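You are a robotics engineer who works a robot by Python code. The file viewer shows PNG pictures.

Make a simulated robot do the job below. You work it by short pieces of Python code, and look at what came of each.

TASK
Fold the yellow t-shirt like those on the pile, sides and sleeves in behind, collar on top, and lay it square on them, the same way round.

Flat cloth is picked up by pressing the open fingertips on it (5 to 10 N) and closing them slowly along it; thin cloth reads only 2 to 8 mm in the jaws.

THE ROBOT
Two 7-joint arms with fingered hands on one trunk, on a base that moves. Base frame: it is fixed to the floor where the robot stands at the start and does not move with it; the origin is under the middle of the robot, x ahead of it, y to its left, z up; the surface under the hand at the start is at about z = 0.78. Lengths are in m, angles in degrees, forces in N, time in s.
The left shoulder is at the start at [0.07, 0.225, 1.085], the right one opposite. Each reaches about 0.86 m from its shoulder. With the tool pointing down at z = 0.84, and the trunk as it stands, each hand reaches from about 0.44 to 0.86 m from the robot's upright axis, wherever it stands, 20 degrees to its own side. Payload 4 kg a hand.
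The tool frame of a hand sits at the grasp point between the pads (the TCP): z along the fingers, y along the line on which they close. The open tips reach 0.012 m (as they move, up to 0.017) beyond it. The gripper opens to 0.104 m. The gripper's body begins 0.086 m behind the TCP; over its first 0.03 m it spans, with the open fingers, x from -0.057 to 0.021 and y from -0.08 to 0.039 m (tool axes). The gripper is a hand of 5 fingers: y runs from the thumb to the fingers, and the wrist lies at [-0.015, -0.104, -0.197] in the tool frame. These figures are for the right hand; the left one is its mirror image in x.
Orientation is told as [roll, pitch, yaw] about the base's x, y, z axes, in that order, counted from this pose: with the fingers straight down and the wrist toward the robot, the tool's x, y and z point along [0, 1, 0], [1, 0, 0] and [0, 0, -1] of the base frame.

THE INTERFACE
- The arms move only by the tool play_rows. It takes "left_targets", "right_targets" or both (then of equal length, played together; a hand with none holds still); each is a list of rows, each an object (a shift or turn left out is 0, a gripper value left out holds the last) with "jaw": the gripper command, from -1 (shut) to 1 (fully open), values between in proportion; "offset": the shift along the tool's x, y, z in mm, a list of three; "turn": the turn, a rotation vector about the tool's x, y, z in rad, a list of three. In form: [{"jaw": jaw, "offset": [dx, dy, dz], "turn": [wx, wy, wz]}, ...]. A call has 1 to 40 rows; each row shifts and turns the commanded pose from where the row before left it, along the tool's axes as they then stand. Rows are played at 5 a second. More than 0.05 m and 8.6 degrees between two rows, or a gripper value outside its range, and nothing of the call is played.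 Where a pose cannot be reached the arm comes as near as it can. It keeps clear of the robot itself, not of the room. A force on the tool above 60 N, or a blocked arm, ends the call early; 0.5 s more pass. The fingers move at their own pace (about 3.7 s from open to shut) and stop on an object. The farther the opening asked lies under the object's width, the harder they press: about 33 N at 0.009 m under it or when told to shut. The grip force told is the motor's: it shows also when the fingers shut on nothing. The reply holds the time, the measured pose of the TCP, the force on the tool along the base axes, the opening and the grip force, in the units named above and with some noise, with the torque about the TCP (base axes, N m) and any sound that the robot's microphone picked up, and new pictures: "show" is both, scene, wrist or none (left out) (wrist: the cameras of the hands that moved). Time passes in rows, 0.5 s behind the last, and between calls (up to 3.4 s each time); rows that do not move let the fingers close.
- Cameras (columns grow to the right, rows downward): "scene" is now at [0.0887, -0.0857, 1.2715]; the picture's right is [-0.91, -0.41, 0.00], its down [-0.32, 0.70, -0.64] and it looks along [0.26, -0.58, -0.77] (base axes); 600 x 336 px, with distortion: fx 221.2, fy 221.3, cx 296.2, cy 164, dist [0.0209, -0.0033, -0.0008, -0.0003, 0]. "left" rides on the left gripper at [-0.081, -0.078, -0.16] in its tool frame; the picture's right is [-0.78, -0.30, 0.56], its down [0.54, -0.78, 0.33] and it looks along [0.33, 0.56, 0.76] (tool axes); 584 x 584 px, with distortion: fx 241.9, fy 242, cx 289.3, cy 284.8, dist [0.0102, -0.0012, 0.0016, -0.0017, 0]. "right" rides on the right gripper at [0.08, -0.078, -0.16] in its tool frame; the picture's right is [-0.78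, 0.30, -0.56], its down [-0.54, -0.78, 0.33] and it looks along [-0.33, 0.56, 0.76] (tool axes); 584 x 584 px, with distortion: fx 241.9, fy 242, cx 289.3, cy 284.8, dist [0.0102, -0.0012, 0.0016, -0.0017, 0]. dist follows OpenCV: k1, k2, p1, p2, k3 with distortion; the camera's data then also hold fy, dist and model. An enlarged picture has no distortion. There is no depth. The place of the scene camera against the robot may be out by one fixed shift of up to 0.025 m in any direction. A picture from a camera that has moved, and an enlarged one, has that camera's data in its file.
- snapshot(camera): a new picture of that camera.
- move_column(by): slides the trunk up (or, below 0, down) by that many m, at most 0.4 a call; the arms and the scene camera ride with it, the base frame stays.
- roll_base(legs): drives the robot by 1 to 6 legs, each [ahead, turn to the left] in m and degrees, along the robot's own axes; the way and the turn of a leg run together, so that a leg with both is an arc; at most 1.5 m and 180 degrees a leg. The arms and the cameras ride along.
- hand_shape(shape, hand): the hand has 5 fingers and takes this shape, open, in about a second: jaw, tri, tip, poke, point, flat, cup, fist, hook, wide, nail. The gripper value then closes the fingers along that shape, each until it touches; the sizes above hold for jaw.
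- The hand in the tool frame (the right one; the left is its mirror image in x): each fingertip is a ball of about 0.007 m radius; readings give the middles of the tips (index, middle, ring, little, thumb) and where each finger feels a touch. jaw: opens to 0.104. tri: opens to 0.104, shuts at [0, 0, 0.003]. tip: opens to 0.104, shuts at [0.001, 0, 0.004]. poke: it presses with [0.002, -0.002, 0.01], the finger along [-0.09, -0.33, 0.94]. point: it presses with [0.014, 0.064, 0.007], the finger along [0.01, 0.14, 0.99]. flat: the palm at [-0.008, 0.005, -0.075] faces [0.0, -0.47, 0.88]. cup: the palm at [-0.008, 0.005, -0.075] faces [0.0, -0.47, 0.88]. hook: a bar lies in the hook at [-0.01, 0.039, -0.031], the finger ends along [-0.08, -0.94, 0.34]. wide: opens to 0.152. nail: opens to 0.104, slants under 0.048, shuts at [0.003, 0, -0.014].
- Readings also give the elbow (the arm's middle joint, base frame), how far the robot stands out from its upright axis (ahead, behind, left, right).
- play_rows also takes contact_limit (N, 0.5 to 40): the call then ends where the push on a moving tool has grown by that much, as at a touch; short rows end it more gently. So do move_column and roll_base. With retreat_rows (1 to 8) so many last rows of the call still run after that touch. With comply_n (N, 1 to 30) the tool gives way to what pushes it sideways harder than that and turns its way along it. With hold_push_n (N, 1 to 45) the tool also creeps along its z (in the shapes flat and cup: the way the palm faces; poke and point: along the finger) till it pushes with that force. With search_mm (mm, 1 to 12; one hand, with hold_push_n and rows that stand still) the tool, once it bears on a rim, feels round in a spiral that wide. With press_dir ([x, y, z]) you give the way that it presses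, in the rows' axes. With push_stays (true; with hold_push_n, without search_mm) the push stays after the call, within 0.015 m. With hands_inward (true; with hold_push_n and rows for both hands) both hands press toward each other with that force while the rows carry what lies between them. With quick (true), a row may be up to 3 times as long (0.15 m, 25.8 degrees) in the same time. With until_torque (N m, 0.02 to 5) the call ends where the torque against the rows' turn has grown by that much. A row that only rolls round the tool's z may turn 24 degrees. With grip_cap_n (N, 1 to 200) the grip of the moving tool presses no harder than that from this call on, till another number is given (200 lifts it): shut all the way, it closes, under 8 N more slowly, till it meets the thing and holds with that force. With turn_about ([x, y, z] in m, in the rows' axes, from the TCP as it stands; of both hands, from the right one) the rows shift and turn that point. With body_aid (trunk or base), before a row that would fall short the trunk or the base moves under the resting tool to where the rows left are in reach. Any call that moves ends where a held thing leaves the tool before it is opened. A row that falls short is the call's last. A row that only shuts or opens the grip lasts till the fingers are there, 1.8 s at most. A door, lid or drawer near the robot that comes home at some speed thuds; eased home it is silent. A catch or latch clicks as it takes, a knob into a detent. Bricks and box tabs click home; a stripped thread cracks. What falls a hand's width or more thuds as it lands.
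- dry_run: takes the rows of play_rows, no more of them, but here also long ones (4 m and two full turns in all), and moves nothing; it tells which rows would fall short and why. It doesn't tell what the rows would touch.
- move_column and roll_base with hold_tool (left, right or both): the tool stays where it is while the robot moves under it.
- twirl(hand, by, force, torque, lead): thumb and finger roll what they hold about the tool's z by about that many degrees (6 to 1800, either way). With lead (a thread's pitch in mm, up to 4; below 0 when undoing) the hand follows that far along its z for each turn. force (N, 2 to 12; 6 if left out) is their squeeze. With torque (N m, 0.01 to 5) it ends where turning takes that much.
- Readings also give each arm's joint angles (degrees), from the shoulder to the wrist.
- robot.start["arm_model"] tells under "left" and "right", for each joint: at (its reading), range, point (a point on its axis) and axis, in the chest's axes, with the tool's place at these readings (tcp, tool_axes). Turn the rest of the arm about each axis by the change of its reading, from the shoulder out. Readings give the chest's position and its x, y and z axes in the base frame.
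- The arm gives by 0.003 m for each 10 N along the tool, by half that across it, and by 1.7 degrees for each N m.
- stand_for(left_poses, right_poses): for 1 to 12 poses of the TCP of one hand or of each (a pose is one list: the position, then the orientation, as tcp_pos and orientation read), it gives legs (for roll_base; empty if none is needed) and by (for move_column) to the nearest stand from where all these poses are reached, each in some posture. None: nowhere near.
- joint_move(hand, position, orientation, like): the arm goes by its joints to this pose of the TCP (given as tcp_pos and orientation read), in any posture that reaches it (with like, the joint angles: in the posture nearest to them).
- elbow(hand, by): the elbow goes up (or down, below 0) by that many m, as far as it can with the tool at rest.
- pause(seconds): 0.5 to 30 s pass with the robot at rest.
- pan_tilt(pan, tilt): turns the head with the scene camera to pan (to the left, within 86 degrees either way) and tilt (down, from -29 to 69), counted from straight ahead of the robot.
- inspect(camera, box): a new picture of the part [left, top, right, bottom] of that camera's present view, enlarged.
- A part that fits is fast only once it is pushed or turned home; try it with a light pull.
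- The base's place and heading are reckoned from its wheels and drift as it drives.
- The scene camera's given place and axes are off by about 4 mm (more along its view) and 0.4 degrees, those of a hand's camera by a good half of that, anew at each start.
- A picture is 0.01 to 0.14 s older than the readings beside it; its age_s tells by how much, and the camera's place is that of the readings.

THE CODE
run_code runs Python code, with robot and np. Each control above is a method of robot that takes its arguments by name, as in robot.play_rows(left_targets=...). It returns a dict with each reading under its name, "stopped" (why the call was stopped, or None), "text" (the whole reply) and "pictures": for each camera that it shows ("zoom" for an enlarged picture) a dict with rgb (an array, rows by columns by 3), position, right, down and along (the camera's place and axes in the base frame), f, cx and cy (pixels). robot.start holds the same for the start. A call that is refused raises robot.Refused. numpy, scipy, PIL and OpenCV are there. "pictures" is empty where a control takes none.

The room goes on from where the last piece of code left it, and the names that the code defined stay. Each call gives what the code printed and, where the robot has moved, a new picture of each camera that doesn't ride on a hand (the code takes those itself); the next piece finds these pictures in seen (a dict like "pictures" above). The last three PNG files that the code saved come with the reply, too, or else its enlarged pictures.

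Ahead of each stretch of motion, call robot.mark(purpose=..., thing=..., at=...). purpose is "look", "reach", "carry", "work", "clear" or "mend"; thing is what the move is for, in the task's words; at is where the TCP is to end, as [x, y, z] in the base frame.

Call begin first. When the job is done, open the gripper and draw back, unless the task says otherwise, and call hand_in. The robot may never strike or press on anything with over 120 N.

Request:
begin()

```text
The code runs in /workdir/runs/start0.
time_s: 0.0
left_tcp_pos: [0.5766, -0.0765, 1.0286]
left_orientation: [-0.1, 0.0, 0.0]
left_force: [0.0, 0.0, 0.0]
left_ft_torque: [0.0, 0.0, 0.0]
left_width: 0.1037
left_finger_force: 0.1
left_shape: jaw
left_fingertips: [[-0.0056, 0.0581, 0.0033], [0.0104, 0.0587, 0.0047], [0.0277, 0.0595, 0.0], [0.043, 0.0569, -0.019], [0.0006, -0.0586, 0.002]]
left_joint angles: [96.6, 3.2, -73.0, 80.9, 57.4, -98.1, 70.7]
left_elbow: [0.398, 0.224, 1.128]
right_tcp_pos: [0.3905, -0.4305, 1.0969]
right_orientation: [0.0, -0.1, 0.2]
right_force: [0.0, 0.0, 0.0]
right_ft_torque: [0.0, 0.0, 0.0]
right_width: 0.1037
right_finger_force: 0.1
right_shape: jaw
right_fingertips: [[0.0056, 0.0579, 0.0026], [-0.0113, 0.0587, 0.0039], [-0.0278, 0.0584, -0.0001], [-0.0428, 0.0567, -0.0188], [-0.0004, -0.0585, 0.0021]]
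right_joint angles: [37.5, 117.9, -13.6, 116.1, 111.2, -67.2, 18.1]
right_elbow: [-0.006, -0.519, 1.216]
trunk travel left (down, up): [-0.58, 0.36]
robot x, y, heading: [0.0011, -0.0006, -0.2]
stands out: [0.65, 0.27, 0.31, 0.59]
chest position: [0.0002, -0.0003, 1.0847]
chest axes: [[1.0, 0.0, -0.0001], [0.0, 1.0, 0.0002], [0.0001, -0.0002, 1.0]]
head pan, tilt: [-65.7, 50.1]
at 0 s; pictures: scene
```

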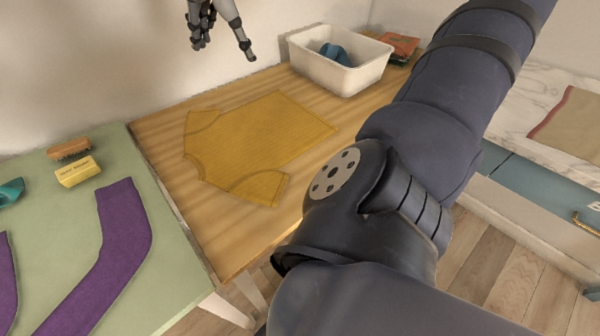

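```python
from PIL import Image
import json
def save(p, name, s=1):
    im = Image.fromarray(p['rgb'].astype(np.uint8))
    if s!=1: im = im.resize((im.width*s, im.height*s), Image.LANCZOS)
    im.save(name)
print(robot.start.keys())
print(robot.start['arm_model'])
for c in ['scene','left','right']:
    r = robot.snapshot(camera=c)
    p = r['pictures'][c]
    print(c, {k:v for k,v in p.items() if k!='rgb'})
    save(p, c+'0.png', 2)
```

```text
dict_keys(['stopped', 'text', 'time_s', 'left_tcp_pos', 'left_orientation', 'left_force', 'left_ft_torque', 'left_width', 'left_finger_force', 'left_shape', 'left_fingertips', 'left_joint angles', 'left_elbow', 'right_tcp_pos', 'right_orientation', 'right_force', 'right_ft_torque', 'right_width', 'right_finger_force', 'right_shape', 'right_fingertips', 'right_joint angles', 'right_elbow', 'trunk travel left (down, up)', 'robot x, y, heading', 'stands out', 'chest position', 'chest axes', 'head pan, tilt', 'pictures', 'arm_model'])
{'left': {'at': [96.57, 3.22, -73.02, 80.87, 57.35, -98.09, 70.68], 'range': [[-66.0, 170.0], [-23.0, 147.0], [-147.0, 147.0], [2.0, 144.0], [-164.0, 164.0], [-115.0, 115.0], [-172.0, 172.0]], 'point': [[0.0699, 0.1552, 0.0], [0.0699, 0.2252, 0.0], [0.168, 0.2308, 0.0114], [0.3976, 0.2246, 0.0437], [0.4346, 0.1361, 0.0759], [0.4719, -0.0607, 0.1414], [0.505, -0.0608, 0.0974]], 'axis': [[0.0, -1.0, 0.0002], [-0.1146, 0.0002, 0.9934], [-0.9918, -0.0561, -0.1144], [0.1259, -0.2917, -0.9482], [-0.1769, 0.9339, -0.3108], [-0.754, -0.3315, -0.5671], [-0.6014, 0.0013, 0.7989]], 'slides': [False, False, False, False, False, False, False], 'tcp': [0.5763, -0.0761, -0.0559], 'tool_axes': [[0.0002, 1.0, -0.0015], [1.0, -0.0002, -0.0005], [-0.0005, -0.0015, -1.0]]}, 'right': {'at': [37.51, 117.87, -13.63, 116.14,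 111.17, -67.19, 18.13], 'range': [[-66.0, 170.0], [-23.0, 147.0], [-147.0, 147.0], [2.0, 144.0], [-164.0, 164.0], [-115.0, 115.0], [-172.0, 172.0]], 'point': [[0.0699, -0.1548, 0.0001], [0.0699, -0.2248, 0.0001], [0.0417, -0.3123, 0.0368], [-0.0062, -0.5187, 0.1311], [0.089, -0.5067, 0.1633], [0.2853, -0.4454, 0.2096], [0.3185, -0.4453, 0.1657]], 'axis': [[0.0, -1.0, 0.0002], [-0.7931, -0.0001, -0.6091], [-0.2847, -0.8839, 0.371], [-0.3363, 0.4545, 0.8248], [0.9313, 0.2905, 0.2196], [0.2519, -0.9493, 0.1879], [0.6036, 0.0023, -0.7973]], 'slides': [False, False, False, False, False, False, False], 'tcp': [0.3902, -0.4301, 0.0126], 'tool_axes': [[-0.0039, 1.0, -0.0001], [1.0, 0.0039, 0.0022], [0.0022, -0.0001, -1.0]]}}
scene {'position': array([ 0.0887, -0.0857,  1.2715]), 'right': array([-0.9115, -0.4114,  0.    ]), 'down': array([-0.3156,  0.6992, -0.6415]), 'along': array([ 0.2639, -0.5847, -0.7672]), 'f': 221.2, 'cx': 296.2, 'cy': 164.0, 'fy': 221.3, 'dist': array([ 0.0209, -0.0033, -0.0008, -0.0003,  0.    ]), 'model': 'radial', 'age_s': 0.039}
left {'position': array([ 0.4985, -0.1562,  1.1884]), 'right': array([-0.2966, -0.7767, -0.5558]), 'down': array([-0.7766,  0.5347, -0.333 ]), 'along': array([ 0.5559,  0.3328, -0.7617]), 'f': 241.9, 'cx': 289.3, 'cy': 284.8, 'fy': 242.0, 'dist': array([ 0.0102, -0.0012,  0.0016, -0.0017,  0.    ]), 'model': 'radial', 'age_s': 0.018}
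right {'position': array([ 0.3113, -0.3505,  1.2558]), 'right': array([ 0.2974, -0.7751,  0.5575]), 'down': array([-0.774 , -0.5377, -0.3346]), 'along': array([ 0.5591, -0.332 , -0.7597]), 'f': 241.9, 'cx': 289.3, 'cy': 284.8, 'fy': 242.0, 'dist': array([ 0.0102, -0.0012,  0.0016, -0.0017,  0.    ]), 'model': 'radial', 'age_s': 0.032}
at 0 s; pictures: scene0.png, left0.png, right0.png
```

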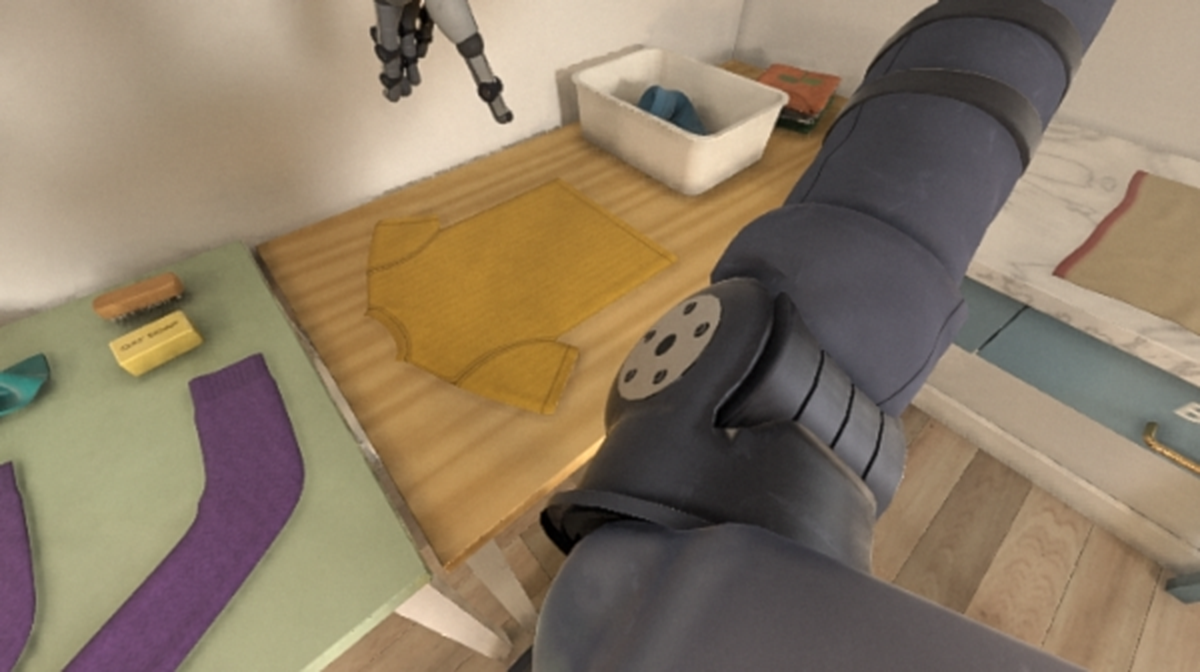

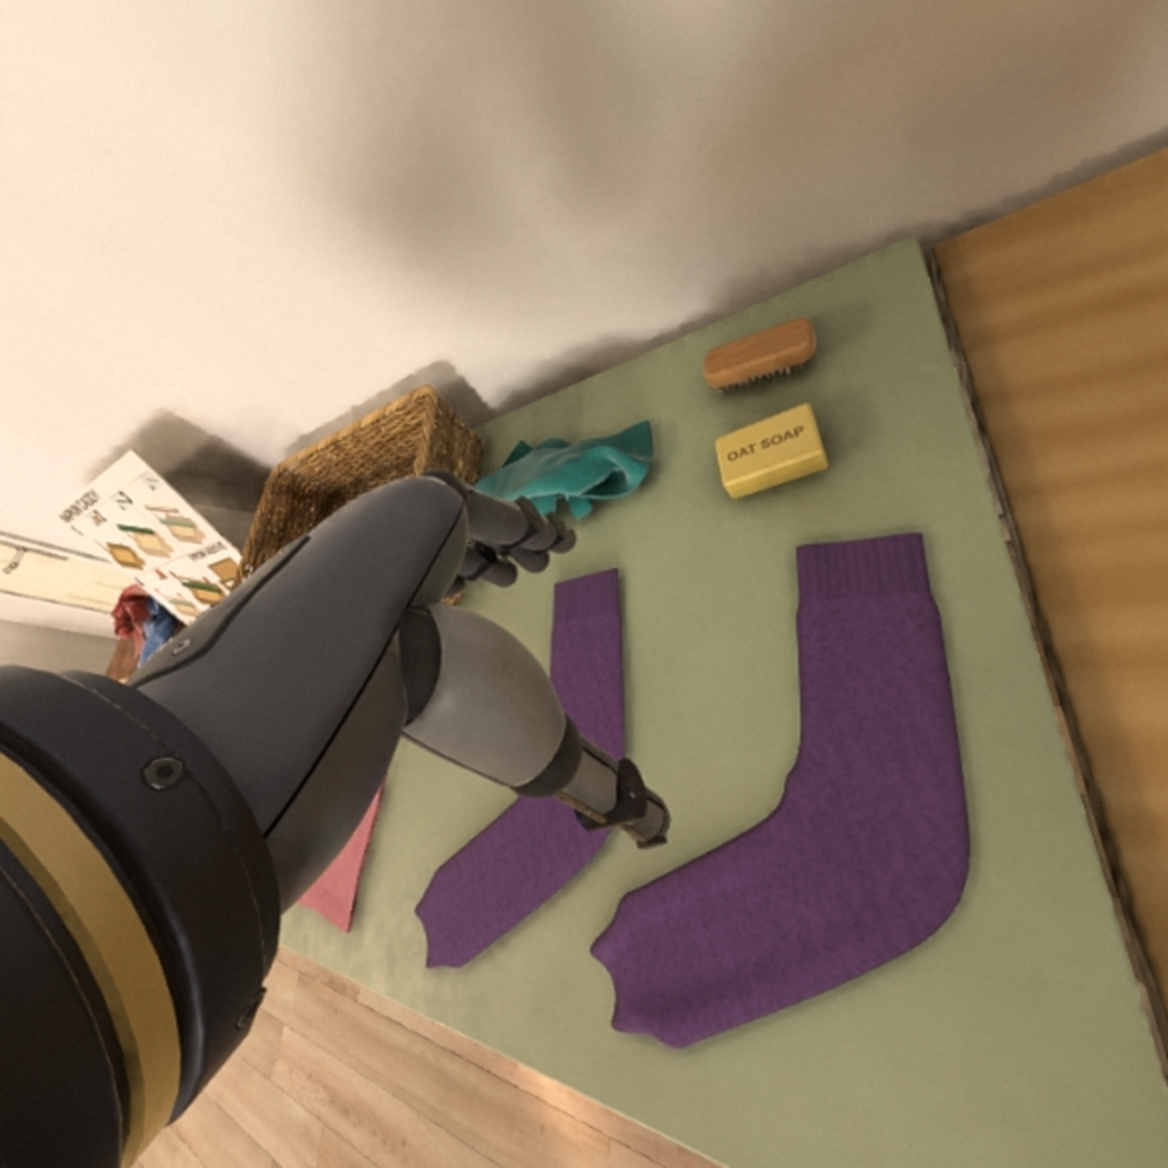

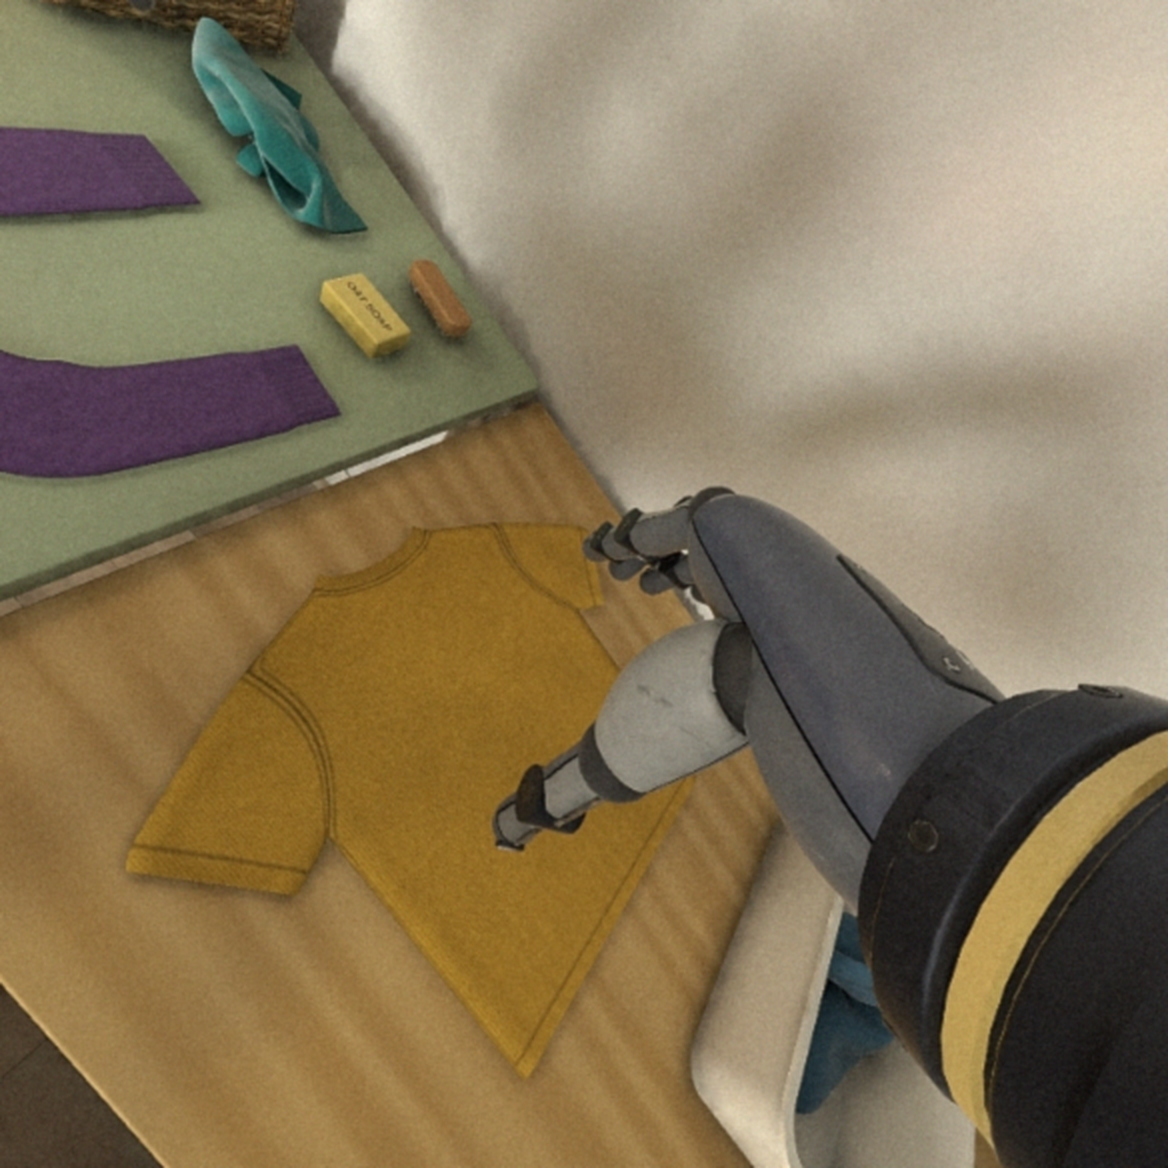

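```python
r = robot.inspect(camera='scene', box=[360,15,440,80]); p=r['pictures']['zoom']; print({k:v for k,v in p.items() if k!='rgb'}, p['rgb'].shape); save(p,'z1.png')
r = robot.inspect(camera='scene', box=[170,75,350,220]); p=r['pictures']['zoom']; print({k:v for k,v in p.items() if k!='rgb'}, p['rgb'].shape); save(p,'z2.png')
r = robot.inspect(camera='left', box=[20,210,150,340]); p=r['pictures']['zoom']; print({k:v for k,v in p.items() if k!='rgb'}, p['rgb'].shape); save(p,'z3.png')
```

```text
{'position': array([ 0.0887, -0.0857,  1.2715]), 'right': array([-0.9115, -0.4114,  0.    ]), 'down': array([-0.3156,  0.6992, -0.6415]), 'along': array([ 0.2639, -0.5847, -0.7672]), 'f': 1143.3, 'cx': -231.2, 'cy': 760.8, 'age_s': 0.039} (332, 600, 3)
{'position': array([ 0.0887, -0.0857,  1.2715]), 'right': array([-0.9115, -0.4114,  0.    ]), 'down': array([-0.3156,  0.6992, -0.6415]), 'along': array([ 0.2639, -0.5847, -0.7672]), 'f': 508.4, 'cx': 382.2, 'cy': 203.4, 'age_s': 0.039} (332, 600, 3)
{'position': array([ 0.4985, -0.1562,  1.1884]), 'right': array([-0.2966, -0.7767, -0.5558]), 'down': array([-0.7766,  0.5347, -0.333 ]), 'along': array([ 0.5559,  0.3328, -0.7617]), 'f': 1093.0, 'cx': 1203.1, 'cy': 336.8, 'age_s': 0.018} (584, 584, 3)
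at 0 s; pictures: z1.png, z2.png, z3.png
```

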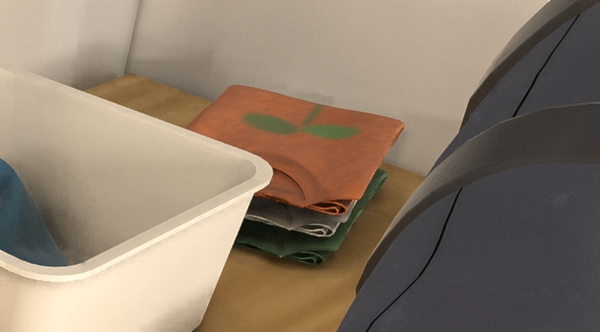

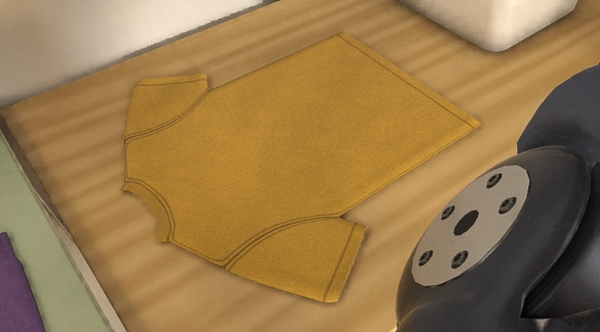

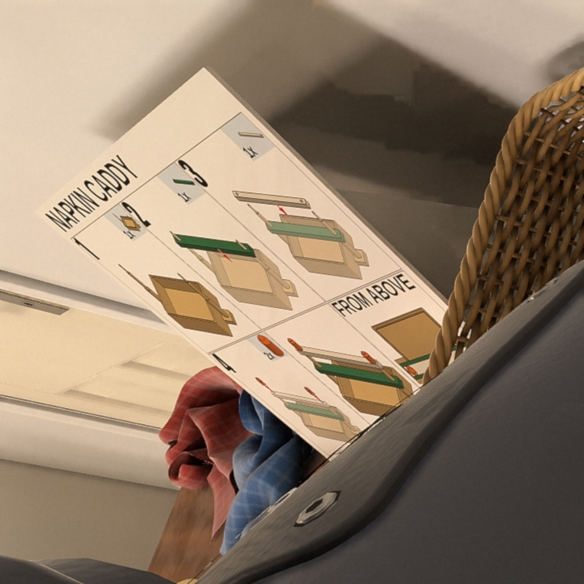

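```python
import cv2
def ray(p,u,v):
    if 'dist' in p and p.get('dist') is not None:
        K=np.array([[p['f'],0,p['cx']],[0,p.get('fy',p['f']),p['cy']],[0,0,1]])
        xy=cv2.undistortPoints(np.array([[[u,v]]],float),K,np.array(p['dist']))[0,0]
    else:
        xy=np.array([(u-p['cx'])/p['f'],(v-p['cy'])/p['f']])
    d=xy[0]*np.array(p['right'])+xy[1]*np.array(p['down'])+np.array(p['along'])
    return np.array(p['position']),d/np.linalg.norm(d)
def onz(p,u,v,z):
    o,d=ray(p,u,v); return o+d*(z-o[2])/d[2]
def proj(p,P):
    P=np.atleast_2d(P)-np.array(p['position'])
    x=P@np.array(p['right']); y=P@np.array(p['down']); z=P@np.array(p['along'])
    z=np.where(z<1e-3,np.nan,z)
    x=x/z;y=y/z
    if 'dist' in p and p.get('dist') is not None:
        k1,k2,p1,p2,k3=p['dist']; r2=x*x+y*y
        r2c=np.minimum(r2,4.0)
        f=1+k1*r2c+k2*r2c**2+k3*r2c**3
        x,y=x*f+2*p1*x*y+p2*(r2+2*x*x), y*f+p1*(r2+2*y*y)+2*p2*x*y
    return np.stack([p['f']*x+p['cx'],p.get('fy',p['f'])*y+p['cy']],1)
def tri(obs):
    A=np.zeros((3,3));b=np.zeros(3);rs=[]
    for p,u,v in obs:
        o,d=ray(p,u,v);M=np.eye(3)-np.outer(d,d);A+=M;b+=M@o;rs.append((o,M))
    X=np.linalg.solve(A,b)
    return X,[float(np.linalg.norm(M@(X-o))) for o,M in rs]
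from PIL import ImageDraw
def ortho(p,z,xr,yr,res=0.001,grid=0.05,name=None):
    # picture: up = +x, left = +y
    xs=np.arange(xr[1],xr[0],-res); ys=np.arange(yr[1],yr[0],-res)
    X,Y=np.meshgrid(xs,ys,indexing='ij')
    P=np.stack([X.ravel(),Y.ravel(),np.full(X.size,z)],1)
    uv=np.nan_to_num(proj(p,P),nan=-1).astype(np.float32).reshape(len(xs),len(ys),2)
    im=cv2.remap(p['rgb'].astype(np.uint8),uv[...,0],uv[...,1],cv2.INTER_CUBIC)
    I=Image.fromarray(im)
    if grid:
        d=ImageDraw.Draw(I,'RGBA')
        for x in np.arange(np.ceil(xr[0]/grid)*grid,xr[1],grid):
            r=(xr[1]-x)/res; d.line([(0,r),(I.width,r)],fill=(255,255,255,60)); d.text((2,r-10),'%.2f'%x,fill=(255,255,255,255))
        for y in np.arange(np.ceil(yr[0]/grid)*grid,yr[1],grid):
            c=(yr[1]-y)/res; d.line([(c,0),(c,I.height)],fill=(255,255,255,60)); d.text((c+2,2),'%.2f'%y,fill=(255,255,255,255))
    if name: I.save(name)
    return I
S0=robot.snapshot(camera='scene')['pictures']['scene']
R0=robot.snapshot(camera='right')['pictures']['right']
L0=robot.snapshot(camera='left')['pictures']['left']
pts={'hem near':((676,260),(528,1078)),'sleeve near out':((553,413),(127,868)),'sleeve near in':((579,348),(293,895)),'pit near':((558,340),(333,836)),'neck far':((366,314),(415,527)),'neck near':((400,359),(316,577)),'sleeve far in':((440,218),(601,605)),'table corner':((252,247),(541,400))}
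for k,(a,b) in pts.items():
    print(k,tri([(S0,a[0]/2-.25,a[1]/2-.25),(R0,b[0]/2-.25,b[1]/2-.25)]))
ortho(S0,0.78,(-0.2,1.0),(-1.7,0.2),res=0.0015,grid=0.1,name='o1.png')
ortho(R0,0.78,(0.1,1.0),(-1.1,-0.1),res=0.001,grid=0.05,name='o2.png')
```

```text
hem near (array([ 0.196951  , -0.69854194,  0.74643921]), [0.0063807699078697955, 0.006380769907869799])
sleeve near out (array([ 0.25230506, -0.32936346,  0.7537647 ]), [0.003766369771121899, 0.0037663697711218538])
sleeve near in (array([ 0.26580595, -0.43764472,  0.7584814 ]), [0.003899828074769551, 0.003899828074769276])
pit near (array([ 0.30807072, -0.44731578,  0.74307117]), [0.0021238100552581013, 0.0021238100552579808])
neck far (array([ 0.60065122, -0.36198015,  0.75336588]), [0.0008904845968833135, 0.000890484596883485])
neck near (array([ 0.49309044, -0.31294866,  0.7568057 ]), [0.00033617338700705937, 0.0003361733870071166])
sleeve far in (array([ 0.66445299, -0.62751194,  0.73775686]), [0.00027829078024561323, 0.00027829078024563876])
table corner (array([ 0.92160547, -0.41263961,  0.73748516]), [0.00013203653837627377, 0.0001320365383763447])
at 0 s; pictures: o1.png, o2.png
```

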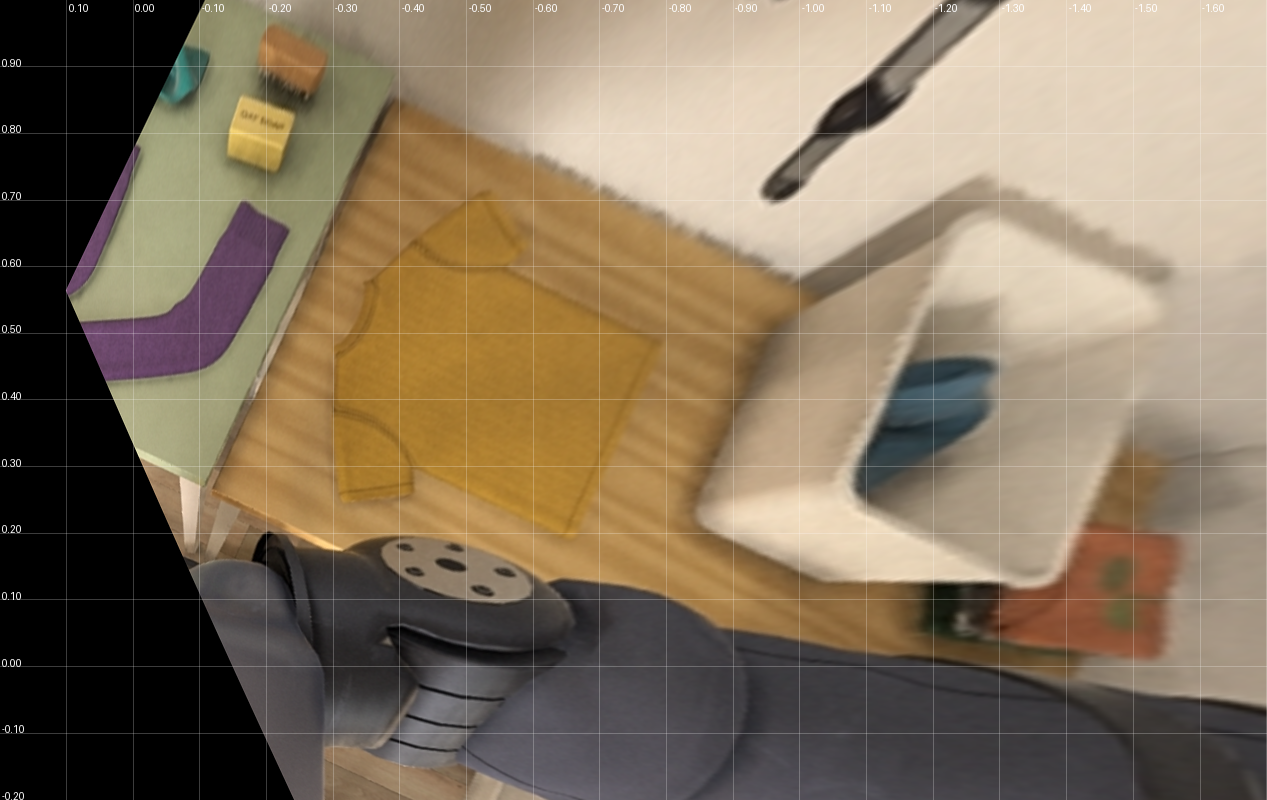

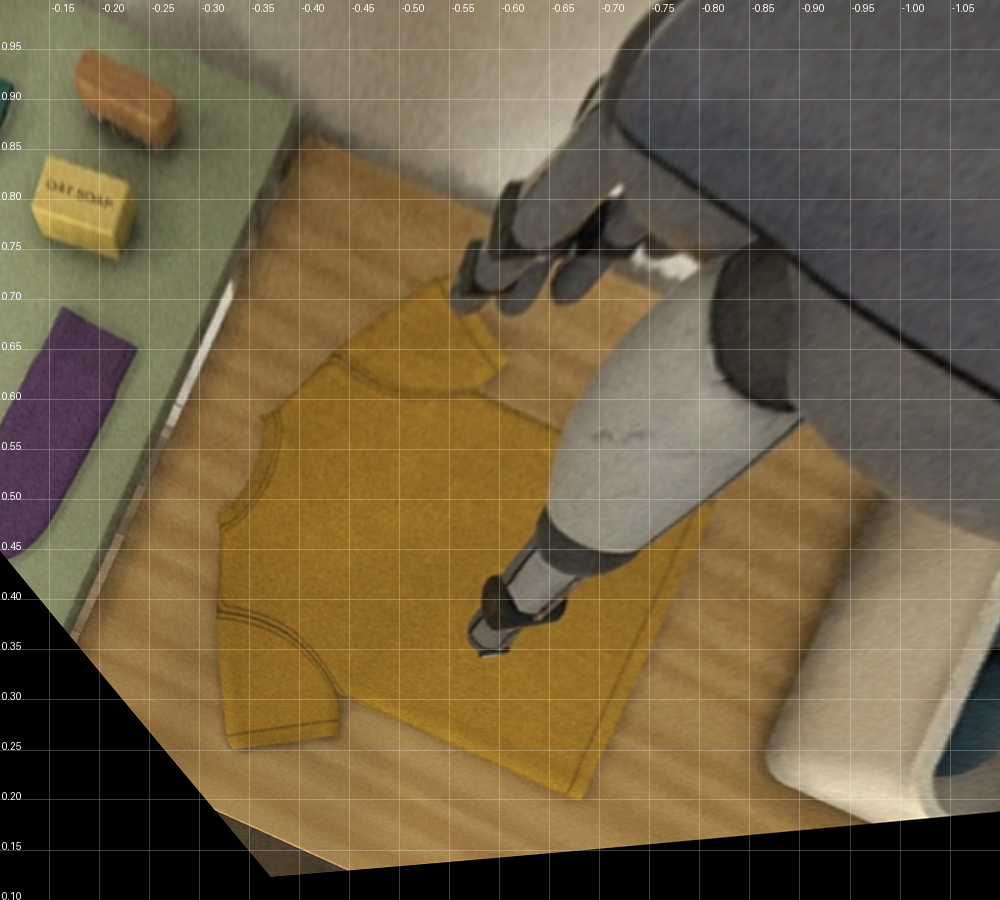

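```python
for uv in [(462,200),(520,240),(598,292)]: print('plinth',onz(S0,*uv,0.0))
for z in (0.75,0.9):
  for uv in [(484,131),(540,158),(598,186)]: print('counter edge',z,onz(S0,*uv,z))
robot.mark(purpose='look', thing='floor and pile on the right', at=[0.39,-0.43,1.097])
r=robot.pan_tilt(pan=-86,tilt=55)
S1=r['pictures']['scene']; save(S1,'s1.png',2); print(r['text'])
```

```text
plinth [-0.58808524 -1.22039307  0.        ]
plinth [-0.87914028 -1.06400261  0.        ]
plinth [-1.17806596 -0.91490582  0.        ]
counter edge 0.75 [-0.26291366 -0.88525117  0.75      ]
counter edge 0.75 [-0.40720528 -0.81344628  0.75      ]
counter edge 0.75 [-0.52682771 -0.75362199  0.75      ]
counter edge 0.9 [-0.16177838 -0.65527481  0.9       ]
counter edge 0.9 [-0.26456714 -0.60412329  0.9       ]
counter edge 0.9 [-0.34978234 -0.56150637  0.9       ]
time_s: 1.2
left_tcp_pos: [0.5765, -0.0765, 1.0286]
left_orientation: [-0.1, 0.0, 0.0]
left_force: [0.1, 0.1, 0.0]
left_ft_torque: [-0.03, 0.04, -0.01]
left_width: 0.1037
left_finger_force: 0.1
left_shape: jaw
left_fingertips: [[-0.0056, 0.0581, 0.0033], [0.0104, 0.0587, 0.0047], [0.0277, 0.0595, 0.0], [0.043, 0.0569, -0.019], [0.0006, -0.0586, 0.002]]
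left_joint angles: [96.6, 3.2, -73.0, 80.9, 57.4, -98.1, 70.7]
left_elbow: [0.398, 0.224, 1.128]
right_tcp_pos: [0.3905, -0.4305, 1.0969]
right_orientation: [0.0, -0.1, 0.2]
right_force: [0.0, 0.0, -0.1]
right_ft_torque: [-0.03, 0.0, 0.01]
right_width: 0.1037
right_finger_force: 0.0
right_shape: jaw
right_fingertips: [[0.0056, 0.0579, 0.0026], [-0.0113, 0.0587, 0.0039], [-0.0278, 0.0584, -0.0001], [-0.0428, 0.0567, -0.0188], [-0.0004, -0.0585, 0.0021]]
right_joint angles: [37.5, 117.9, -13.6, 116.1, 111.2, -67.2, 18.1]
right_elbow: [-0.006, -0.519, 1.216]
trunk travel left (down, up): [-0.58, 0.36]
robot x, y, heading: [0.0011, -0.0006, -0.2]
stands out: [0.65, 0.27, 0.31, 0.59]
chest position: [0.0001, -0.0003, 1.0847]
chest axes: [[1.0, 0.0, -0.0001], [0.0, 1.0, 0.0002], [0.0001, -0.0002, 1.0]]
head pan, tilt: [-85.8, 55.0]
at 1 s; pictures: scene, s1.png
```

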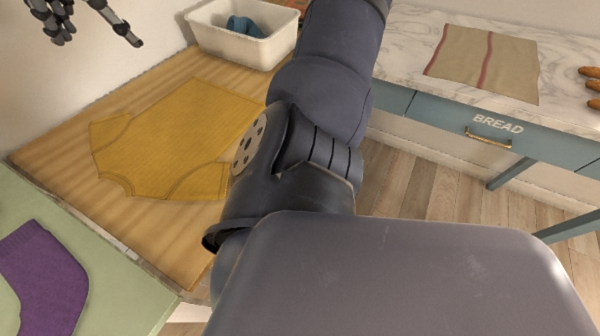

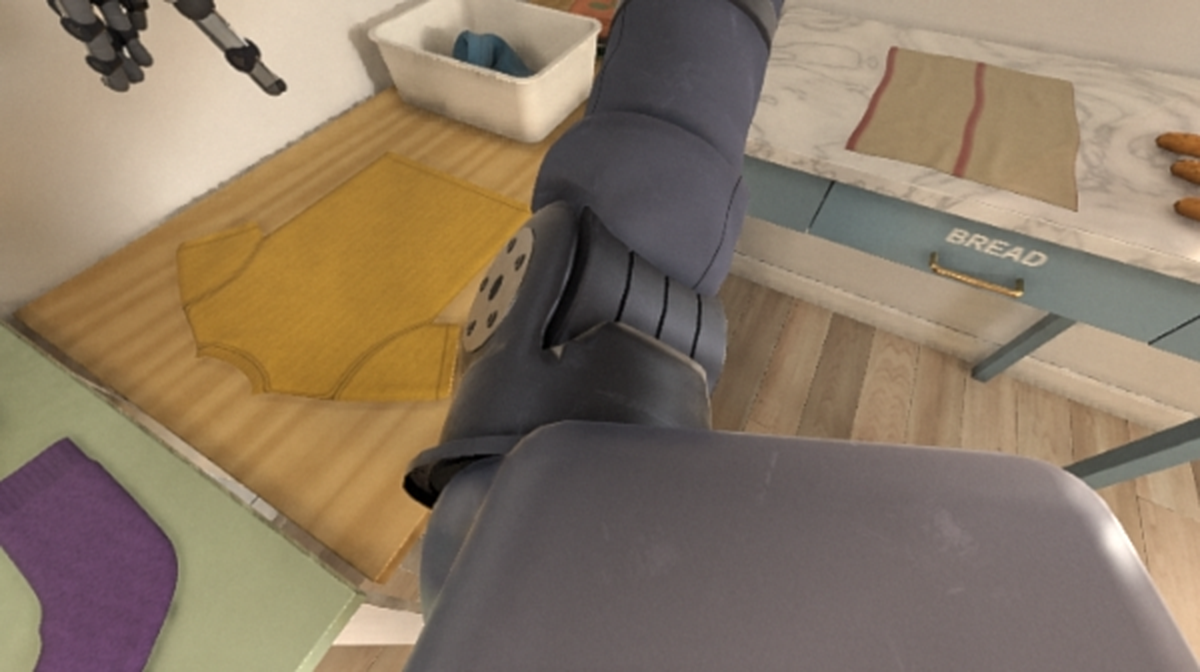

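```python
from scipy.spatial.transform import Rotation as Rot
ZT=0.755
th=np.radians(-24.7); NV=np.array([np.cos(th),np.sin(th),0]); TV=np.array([np.sin(th),-np.cos(th),0])
def nt(P): return np.round([P@NV,P@TV,P[2]],3)
for k,(a,b) in pts.items():
    print(k, nt(onz(S0,a[0]/2-.25,a[1]/2-.25,ZT)), nt(onz(R0,b[0]/2-.25,b[1]/2-.25,ZT)))
for k,a in {'hem far':(558,179),'far sleeve out':(376,222),'table front left':(445,570),'table front':(603,438),'table back':(578,124),'table back right':(735,60),'tub near bottom':(692,196)}.items():
    print(k, nt(onz(S0,a[0]/2-.25,a[1]/2-.25,ZT)))
for k,a in {'front':(0,975),'front2':(160,1167)}.items():
    print(k, nt(onz(R0,a[0]/2-.25,a[1]/2-.25,ZT)))
for k,a in {'wall foot':(730,275),'wall foot2':(1195,445),'leg':(980,378)}.items():
    print(k, nt(onz(S1,a[0]/2-.25,a[1]/2-.25,0)))
for z in (0.7,0.75,0.8,0.85):
  for k,a in {'marble front':(745,155),'marble front2':(1199,275),'marble back':(790,8),'marble back2':(1199,78)}.items():
    print(z,k, nt(onz(S1,a[0]/2-.25,a[1]/2-.25,z)))
AM=robot.start['arm_model']
def fk(side,q):
    m=AM[side]; R=np.eye(3); t=np.zeros(3); pts_=[]; axs=[]
    for i in range(7):
        p=np.array(m['point'][i]); a=np.array(m['axis'][i]); a=a/np.linalg.norm(a)
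        pts_.append(R@p+t); axs.append(R@a)
        Ri=Rot.from_rotvec(a*np.radians(q[i]-m['at'][i])).as_matrix()
        t=R@(p-Ri@p)+t; R=R@Ri
    return R@np.array(m['tcp'])+t, R@np.array(m['tool_axes']).T, np.array(pts_), np.array(axs)
for s in ('left','right'):
    P=np.array(AM[s]['point']); print(s,np.linalg.norm(P[3]-P[1]),np.linalg.norm(P[5]-P[3]))
    print(fk(s,[0]*7)[2])
```

```text
hem near [0.465 0.536 0.755] [0.469 0.554 0.755]
sleeve near out [0.368 0.19  0.755] [0.365 0.197 0.755]
sleeve near in [0.428 0.284 0.755] [0.423 0.291 0.755]
pit near [0.46  0.27  0.755] [0.465 0.278 0.755]
neck far [0.696 0.077 0.755] [0.696 0.079 0.755]
neck near [0.581 0.078 0.755] [0.579 0.078 0.755]
sleeve far in [0.842 0.284 0.755] [0.851 0.289 0.755]
table corner [ 0.98  -0.008  0.755] [ 0.99  -0.004  0.755]
hem far [0.801 0.538 0.755]
far sleeve out [0.909 0.187 0.755]
table front left [ 0.296 -0.007  0.755]
table front [0.298 0.216 0.755]
table back [0.961 0.726 0.755]
table back right [0.958 1.343 0.755]
tub near bottom [0.574 0.704 0.755]
front [0.299 0.204 0.755]
front2 [0.298 0.359 0.755]
wall foot [0.179 1.3   0.   ]
wall foot2 [-1.202  1.309  0.   ]
leg [-0.661  1.259  0.   ]
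0.7 marble front [0.213 0.953 0.7  ]
0.7 marble front2 [-0.547  0.979  0.7  ]
0.7 marble back [0.328 1.745 0.7  ]
0.7 marble back2 [-0.664  1.777  0.7  ]
0.75 marble front [0.202 0.873 0.75 ]
0.75 marble front2 [-0.49   0.897  0.75 ]
0.75 marble back [0.307 1.595 0.75 ]
0.75 marble back2 [-0.597  1.624  0.75 ]
0.8 marble front [0.191 0.793 0.8  ]
0.8 marble front2 [-0.434  0.815  0.8  ]
0.8 marble back [0.286 1.446 0.8  ]
0.8 marble back2 [-0.53   1.472  0.8  ]
0.85 marble front [0.18  0.714 0.85 ]
0.85 marble front2 [-0.378  0.733  0.85 ]
0.85 marble back [0.264 1.296 0.85 ]
0.85 marble back2 [-0.464  1.319  0.85 ]
left 0.33060148215033763 0.31058311286996915
[[ 6.99000000e-02  1.55200000e-01  0.00000000e+00]
 [ 6.99139081e-02  2.25199997e-01 -1.56018375e-05]
 [ 7.00158830e-02  2.25221729e-01 -9.89343520e-02]
 [ 9.01027602e-02  2.25071606e-01 -3.30006602e-01]
 [ 7.01919079e-02  2.25105449e-01 -4.29211677e-01]
 [ 7.02328763e-02  2.25072206e-01 -6.39952696e-01]
 [ 7.02687089e-02  2.25027518e-01 -6.95012815e-01]]
right 0.33064999621956753 0.31065638573832666
[[ 6.99000000e-02 -1.54800000e-01  1.00000000e-04]
 [ 6.98914754e-02 -2.24799999e-01  1.02894541e-04]
 [ 6.98958541e-02 -2.24815523e-01 -9.88838709e-02]
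 [ 8.99254705e-02 -2.24948844e-01 -3.29939398e-01]
 [ 6.99667847e-02 -2.24970388e-01 -4.29164044e-01]
 [ 7.00344808e-02 -2.24950709e-01 -6.39960309e-01]
 [ 7.00149391e-02 -2.24976490e-01 -6.95000830e-01]]
at 1 s; pictures: none, as the robot has not moved
```

```python
from scipy.optimize import least_squares
R_DOWN=np.array([[0,1,0],[1,0,0],[0,0,-1.]]).T
def Rrpy(o): return Rot.from_euler('xyz',o,degrees=True).as_matrix()@R_DOWN
def rpy(R): return Rot.from_matrix(R@R_DOWN.T).as_euler('xyz',degrees=True)
_AM={s:dict(p=np.array(AM[s]['point']),a=np.array(AM[s]['axis'])/np.linalg.norm(AM[s]['axis'],axis=1)[:,None],at=np.array(AM[s]['at']),rng=np.array(AM[s]['range']),tcp=np.array(AM[s]['tcp']),ax=np.array(AM[s]['tool_axes']).T) for s in AM}
def rod(a,t):
    K=np.array([[0,-a[2],a[1]],[a[2],0,-a[0]],[-a[1],a[0],0]]); return np.eye(3)+np.sin(t)*K+(1-np.cos(t))*K@K
def fk(side,q):
    m=_AM[side]; R=np.eye(3); t=np.zeros(3); P=np.zeros((7,3)); A=np.zeros((7,3)); d=np.radians(np.array(q)-m['at'])
    for i in range(7):
        p=m['p'][i]; a=m['a'][i]; P[i]=R@p+t; A[i]=R@a
        Ri=rod(a,d[i]); t=R@(p-Ri@p)+t; R=R@Ri
    return R@m['tcp']+t,R@m['ax'],P,A
def ik(side,pos,R,q0,it=60,margin=3):
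    m=_AM[side]; lo=m['rng'][:,0]+margin; hi=m['rng'][:,1]-margin; q=np.clip(np.array(q0,float),lo,hi)
    for _ in range(it):
        p,Rc,P,A=fk(side,q)
        e=np.r_[pos-p,0.2*Rot.from_matrix(R@Rc.T).as_rotvec()]
        if np.linalg.norm(e)<3e-4: break
        J=np.vstack([np.cross(A,p-P).T,0.2*A.T])
        free=np.ones(7,bool)
        for k in range(3):
            Jf=J*free; dq=np.degrees(Jf.T@np.linalg.solve(Jf@Jf.T+1e-4*np.eye(6),e))
            bad=((q<=lo)&(dq<0))|((q>=hi)&(dq>0))
            if not bad.any(): break
            free&=~bad
        mx=np.abs(dq).max()
        if mx>15: dq*=15/mx
        q=np.clip(q+dq,lo,hi)
    return q,np.linalg.norm(e)
SEEDS=[[40,30,-30,90,30,-60,20],[60,70,-30,90,80,-70,30],[96,3,-73,80,57,-98,70],[37,118,-13,116,111,-67,18],[30,20,0,80,0,-40,0]]
def reach(side,pos,o,cz=1.085):
    best=None
    for s in SEEDS:
        q,e=ik(side,np.array(pos)-[0,0,cz],Rrpy(o),s)
        if best is None or e<best[1]: best=(q,e)
        if e<5e-4: break
    return best
for cz in (1.085,1.2):
  for x in (0.36,0.40,0.44,0.5,0.8,0.85,0.9,0.93):
    out=[]
    for pitch in (15,0,-15,-30):
        q,e=reach('right',[x,-0.15,0.765],[0,pitch,0],cz); out.append((pitch,round(e,3),np.round(q).astype(int).tolist() if pitch==0 else ''))
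    print(cz,x,out)
print(Rrpy([0,-30,0]))
```

```text
1.085 0.36 [(15, np.float64(0.0), ''), (0, np.float64(0.018), [10, 31, -38, 141, 7, -104, 49]), (-15, np.float64(0.033), ''), (-30, np.float64(0.016), '')]
1.085 0.4 [(15, np.float64(0.0), ''), (0, np.float64(0.0), [14, 34, -37, 139, 10, -99, 50]), (-15, np.float64(0.007), ''), (-30, np.float64(0.0), '')]
1.085 0.44 [(15, np.float64(0.0), ''), (0, np.float64(0.0), [18, 32, -36, 132, 13, -97, 47]), (-15, np.float64(0.0), ''), (-30, np.float64(0.0), '')]
1.085 0.5 [(15, np.float64(0.0), ''), (0, np.float64(0.0), [25, 29, -36, 120, 16, -93, 43]), (-15, np.float64(0.0), ''), (-30, np.float64(0.0), '')]
1.085 0.8 [(15, np.float64(0.04), ''), (0, np.float64(0.0), [73, -1, -36, 14, 26, -49, 13]), (-15, np.float64(0.0), ''), (-30, np.float64(0.0), '')]
1.085 0.85 [(15, np.float64(0.079), ''), (0, np.float64(0.041), [76, 5, -81, 21, 61, -40, 25]), (-15, np.float64(0.008), ''), (-30, np.float64(0.0), '')]
1.085 0.9 [(15, np.float64(0.118), ''), (0, np.float64(0.081), [69, -4, -6, 20, -1, -45, 8]), (-15, np.float64(0.052), ''), (-30, np.float64(0.034), '')]
1.085 0.93 [(15, np.float64(0.141), ''), (0, np.float64(0.104), [68, -4, -5, 21, -2, -41, 9]), (-15, np.float64(0.076), ''), (-30, np.float64(0.061), '')]
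1.2 0.36 [(15, np.float64(0.0), ''), (0, np.float64(0.0), [-6, 34, -40, 130, -7, -78, 52]), (-15, np.float64(0.0), ''), (-30, np.float64(0.0), '')]
1.2 0.4 [(15, np.float64(0.0), ''), (0, np.float64(0.0), [0, 32, -39, 125, -2, -77, 49]), (-15, np.float64(0.0), ''), (-30, np.float64(0.0), '')]
1.2 0.44 [(15, np.float64(0.0), ''), (0, np.float64(0.0), [6, 30, -38, 119, 2, -77, 47]), (-15, np.float64(0.0), ''), (-30, np.float64(0.0), '')]
1.2 0.5 [(15, np.float64(0.0), ''), (0, np.float64(0.0), [15, 27, -38, 108, 6, -74, 43]), (-15, np.float64(0.0), ''), (-30, np.float64(0.0), '')]
1.2 0.8 [(15, np.float64(0.063), ''), (0, np.float64(0.03), [66, -5, -4, 5, -5, -33, 10]), (-15, np.float64(0.0), ''), (-30, np.float64(0.0), '')]
1.2 0.85 [(15, np.float64(0.102), ''), (0, np.float64(0.068), [60, -4, -1, 20, -6, -37, 8]), (-15, np.float64(0.044), ''), (-30, np.float64(0.033), '')]
1.2 0.9 [(15, np.float64(0.139), ''), (0, np.float64(0.109), [60, -4, 2, 20, -7, -35, 6]), (-15, np.float64(0.087), ''), (-30, np.float64(0.077), '')]
1.2 0.93 [(15, np.float64(0.163), ''), (0, np.float64(0.135), [61, -4, 4, 20, -8, -34, 5]), (-15, np.float64(0.113), ''), (-30, np.float64(0.104), '')]
[[ 0.         0.8660254  0.5      ]
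 [ 1.         0.         0.       ]
 [ 0.         0.5       -0.8660254]]
at 1 s; pictures: none, as the robot has not moved
```

```python
robot.mark(purpose='look', thing='own base and table legs', at=[0.39,-0.43,1.097])
r=robot.pan_tilt(pan=-5,tilt=69)
S2=r['pictures']['scene']; save(S2,'s2.png',2); print({k:v for k,v in S2.items() if k!='rgb'})
```

```text
{'position': array([ 0.1152, -0.006 ,  1.2453]), 'right': array([-8.780e-02, -9.961e-01, -2.000e-04]), 'down': array([-0.9287,  0.0819, -0.3618]), 'along': array([ 0.3604, -0.0316, -0.9323]), 'f': 221.2, 'cx': 296.2, 'cy': 164.0, 'fy': 221.3, 'dist': array([ 0.0209, -0.0033, -0.0008, -0.0003,  0.    ]), 'model': 'radial', 'age_s': 0.049}
at 3 s; pictures: scene, s2.png
```

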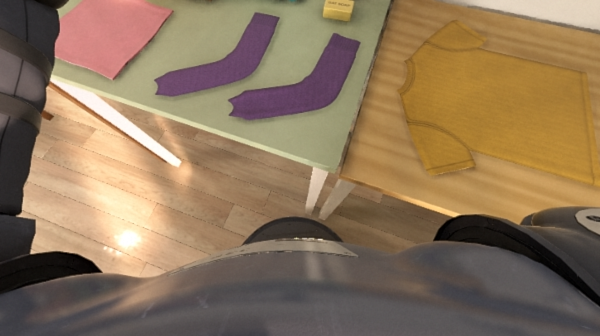

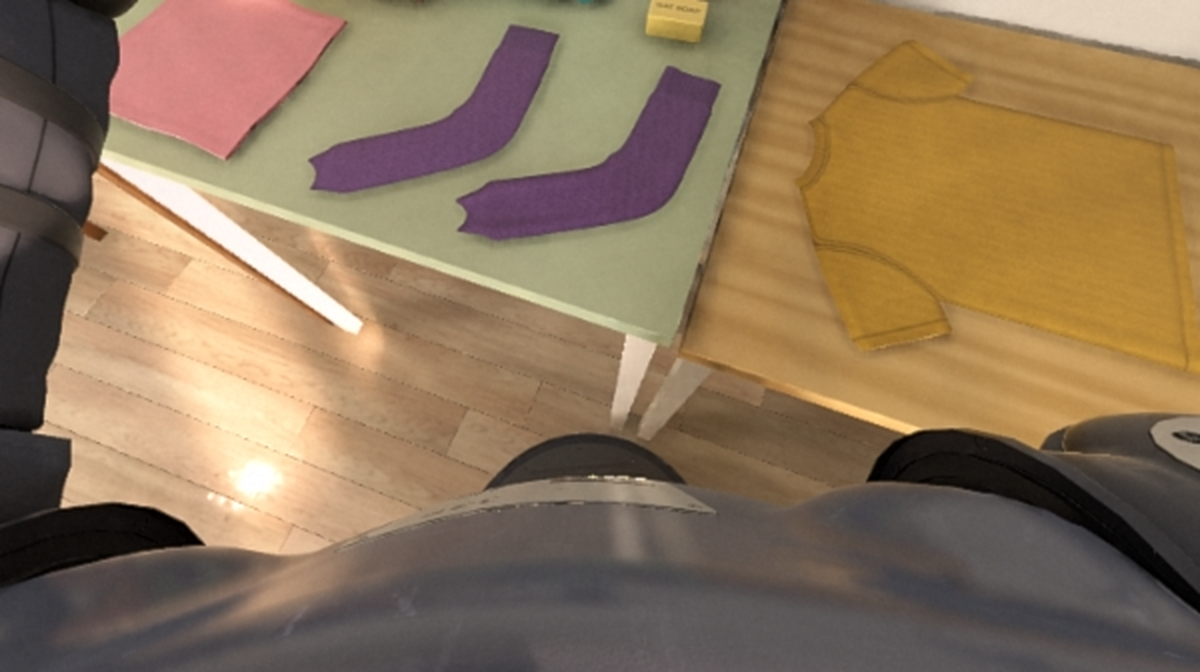

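```python
for z in (0.1,0.2,0.3):
    print(z,[np.round(np.hypot(*onz(S2,a[0]/2-.25,a[1]/2-.25,z)[:2]),3) for a in [(485,490),(530,449),(590,433),(645,448),(685,483)]])
for a in [(617,429),(645,439),(355,333)]: print(nt(onz(S2,a[0]/2-.25,a[1]/2-.25,0)), onz(S2,a[0]/2-.25,a[1]/2-.25,0))
for k,a in {'hem far':(1172,144),'far sleeve out':(910,39),'sleeve near out':(867,351),'near in':(951,334),'table front left':(680,352)}.items():
    print(k, nt(onz(S2,a[0]/2-.25,a[1]/2-.25,ZT)))
def stand_xy(n,t): return (n*NV+t*TV)[:2]
def sim_legs(legs,x=0.0011,y=-0.0006,h=-0.2):
    path=[]
    for d,a in legs:
        for i in range(50):
            h+=a/100; x+=d/50*np.cos(np.radians(h)); y+=d/50*np.sin(np.radians(h)); h+=a/100; path.append((x,y,h))
    return np.array(path)
p=sim_legs([[0,-105],[0.38,0],[0,80.5]]); print(nt(np.r_[p[-1][:2],0]),p[-1])
```

```text
0.1 [np.float64(0.3), np.float64(0.286), np.float64(0.275), np.float64(0.269), np.float64(0.27)]
0.2 [np.float64(0.279), np.float64(0.27), np.float64(0.261), np.float64(0.255), np.float64(0.252)]
0.3 [np.float64(0.258), np.float64(0.253), np.float64(0.247), np.float64(0.24), np.float64(0.234)]
[ 0.303 -0.042  0.   ] [ 0.29302463 -0.08855957  0.        ]
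[0.303 0.039 0.   ] [ 0.25939809 -0.16233193  0.        ]
[ 0.309 -0.87   0.   ] [0.64439525 0.66142102 0.        ]
hem far [0.809 0.551 0.755]
far sleeve out [0.907 0.196 0.755]
sleeve near out [0.367 0.201 0.755]
near in [0.42  0.29  0.755]
table front left [ 0.293 -0.001  0.755]
[0.064 0.375 0.   ] [ -0.09853189  -0.36730627 -24.7       ]
at 3 s; pictures: none, as the robot has not moved
```

```python
robot.mark(purpose='reach', thing='yellow t-shirt', at=[0.25,-0.6,1.05])
r=robot.roll_base(legs=[[0,-106],[0.36,0]])
print(r['text'])
L1=robot.snapshot(camera='left')['pictures']['left']; save(L1,'l1.png',2)
R1=robot.snapshot(camera='right')['pictures']['right']; save(R1,'r1.png',2)
```

```text
time_s: 12.3
left_tcp_pos: [-0.2348, -0.628, 1.0285]
left_orientation: [-0.1, 0.1, -104.0]
left_force: [-0.4, 0.0, -1.7]
left_ft_torque: [-0.21, -0.09, 0.07]
left_width: 0.1037
left_finger_force: 0.0
left_shape: jaw
left_fingertips: [[-0.0056, 0.0581, 0.0033], [0.0104, 0.0587, 0.0047], [0.0277, 0.0595, 0.0], [0.043, 0.0569, -0.019], [0.0006, -0.0586, 0.002]]
left_joint angles: [96.5, 3.2, -73.0, 80.9, 57.3, -98.1, 70.7]
left_elbow: [0.1, -0.527, 1.128]
right_tcp_pos: [-0.5338, -0.3622, 1.0966]
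right_orientation: [0.0, -0.1, -103.7]
right_force: [0.2, -1.6, -0.5]
right_ft_torque: [0.24, 0.12, -0.1]
right_width: 0.1037
right_finger_force: 0.1
right_shape: jaw
right_fingertips: [[0.0056, 0.0579, 0.0026], [-0.0113, 0.0587, 0.0039], [-0.0278, 0.0584, -0.0001], [-0.0428, 0.0567, -0.0188], [-0.0004, -0.0585, 0.0021]]
right_joint angles: [37.5, 117.8, -13.7, 116.1, 111.1, -67.2, 18.1]
right_elbow: [-0.524, 0.044, 1.215]
trunk travel left (down, up): [-0.58, 0.36]
robot x, y, heading: [-0.0201, -0.0873, -104.2]
stands out: [0.65, 0.27, 0.31, 0.59]
chest position: [-0.0216, -0.0871, 1.0847]
chest axes: [[-0.2415, -0.9704, -0.0001], [0.9704, -0.2415, 0.0002], [-0.0002, -0.0001, 1.0]]
head pan, tilt: [-5.0, 68.8]
stops so far: 1
stopped in leg 2: the robot was blocked (the scanner: something stands in the base's way); the commanded pose is now the measured one
at 12 s; pictures: scene, l1.png, r1.png
```

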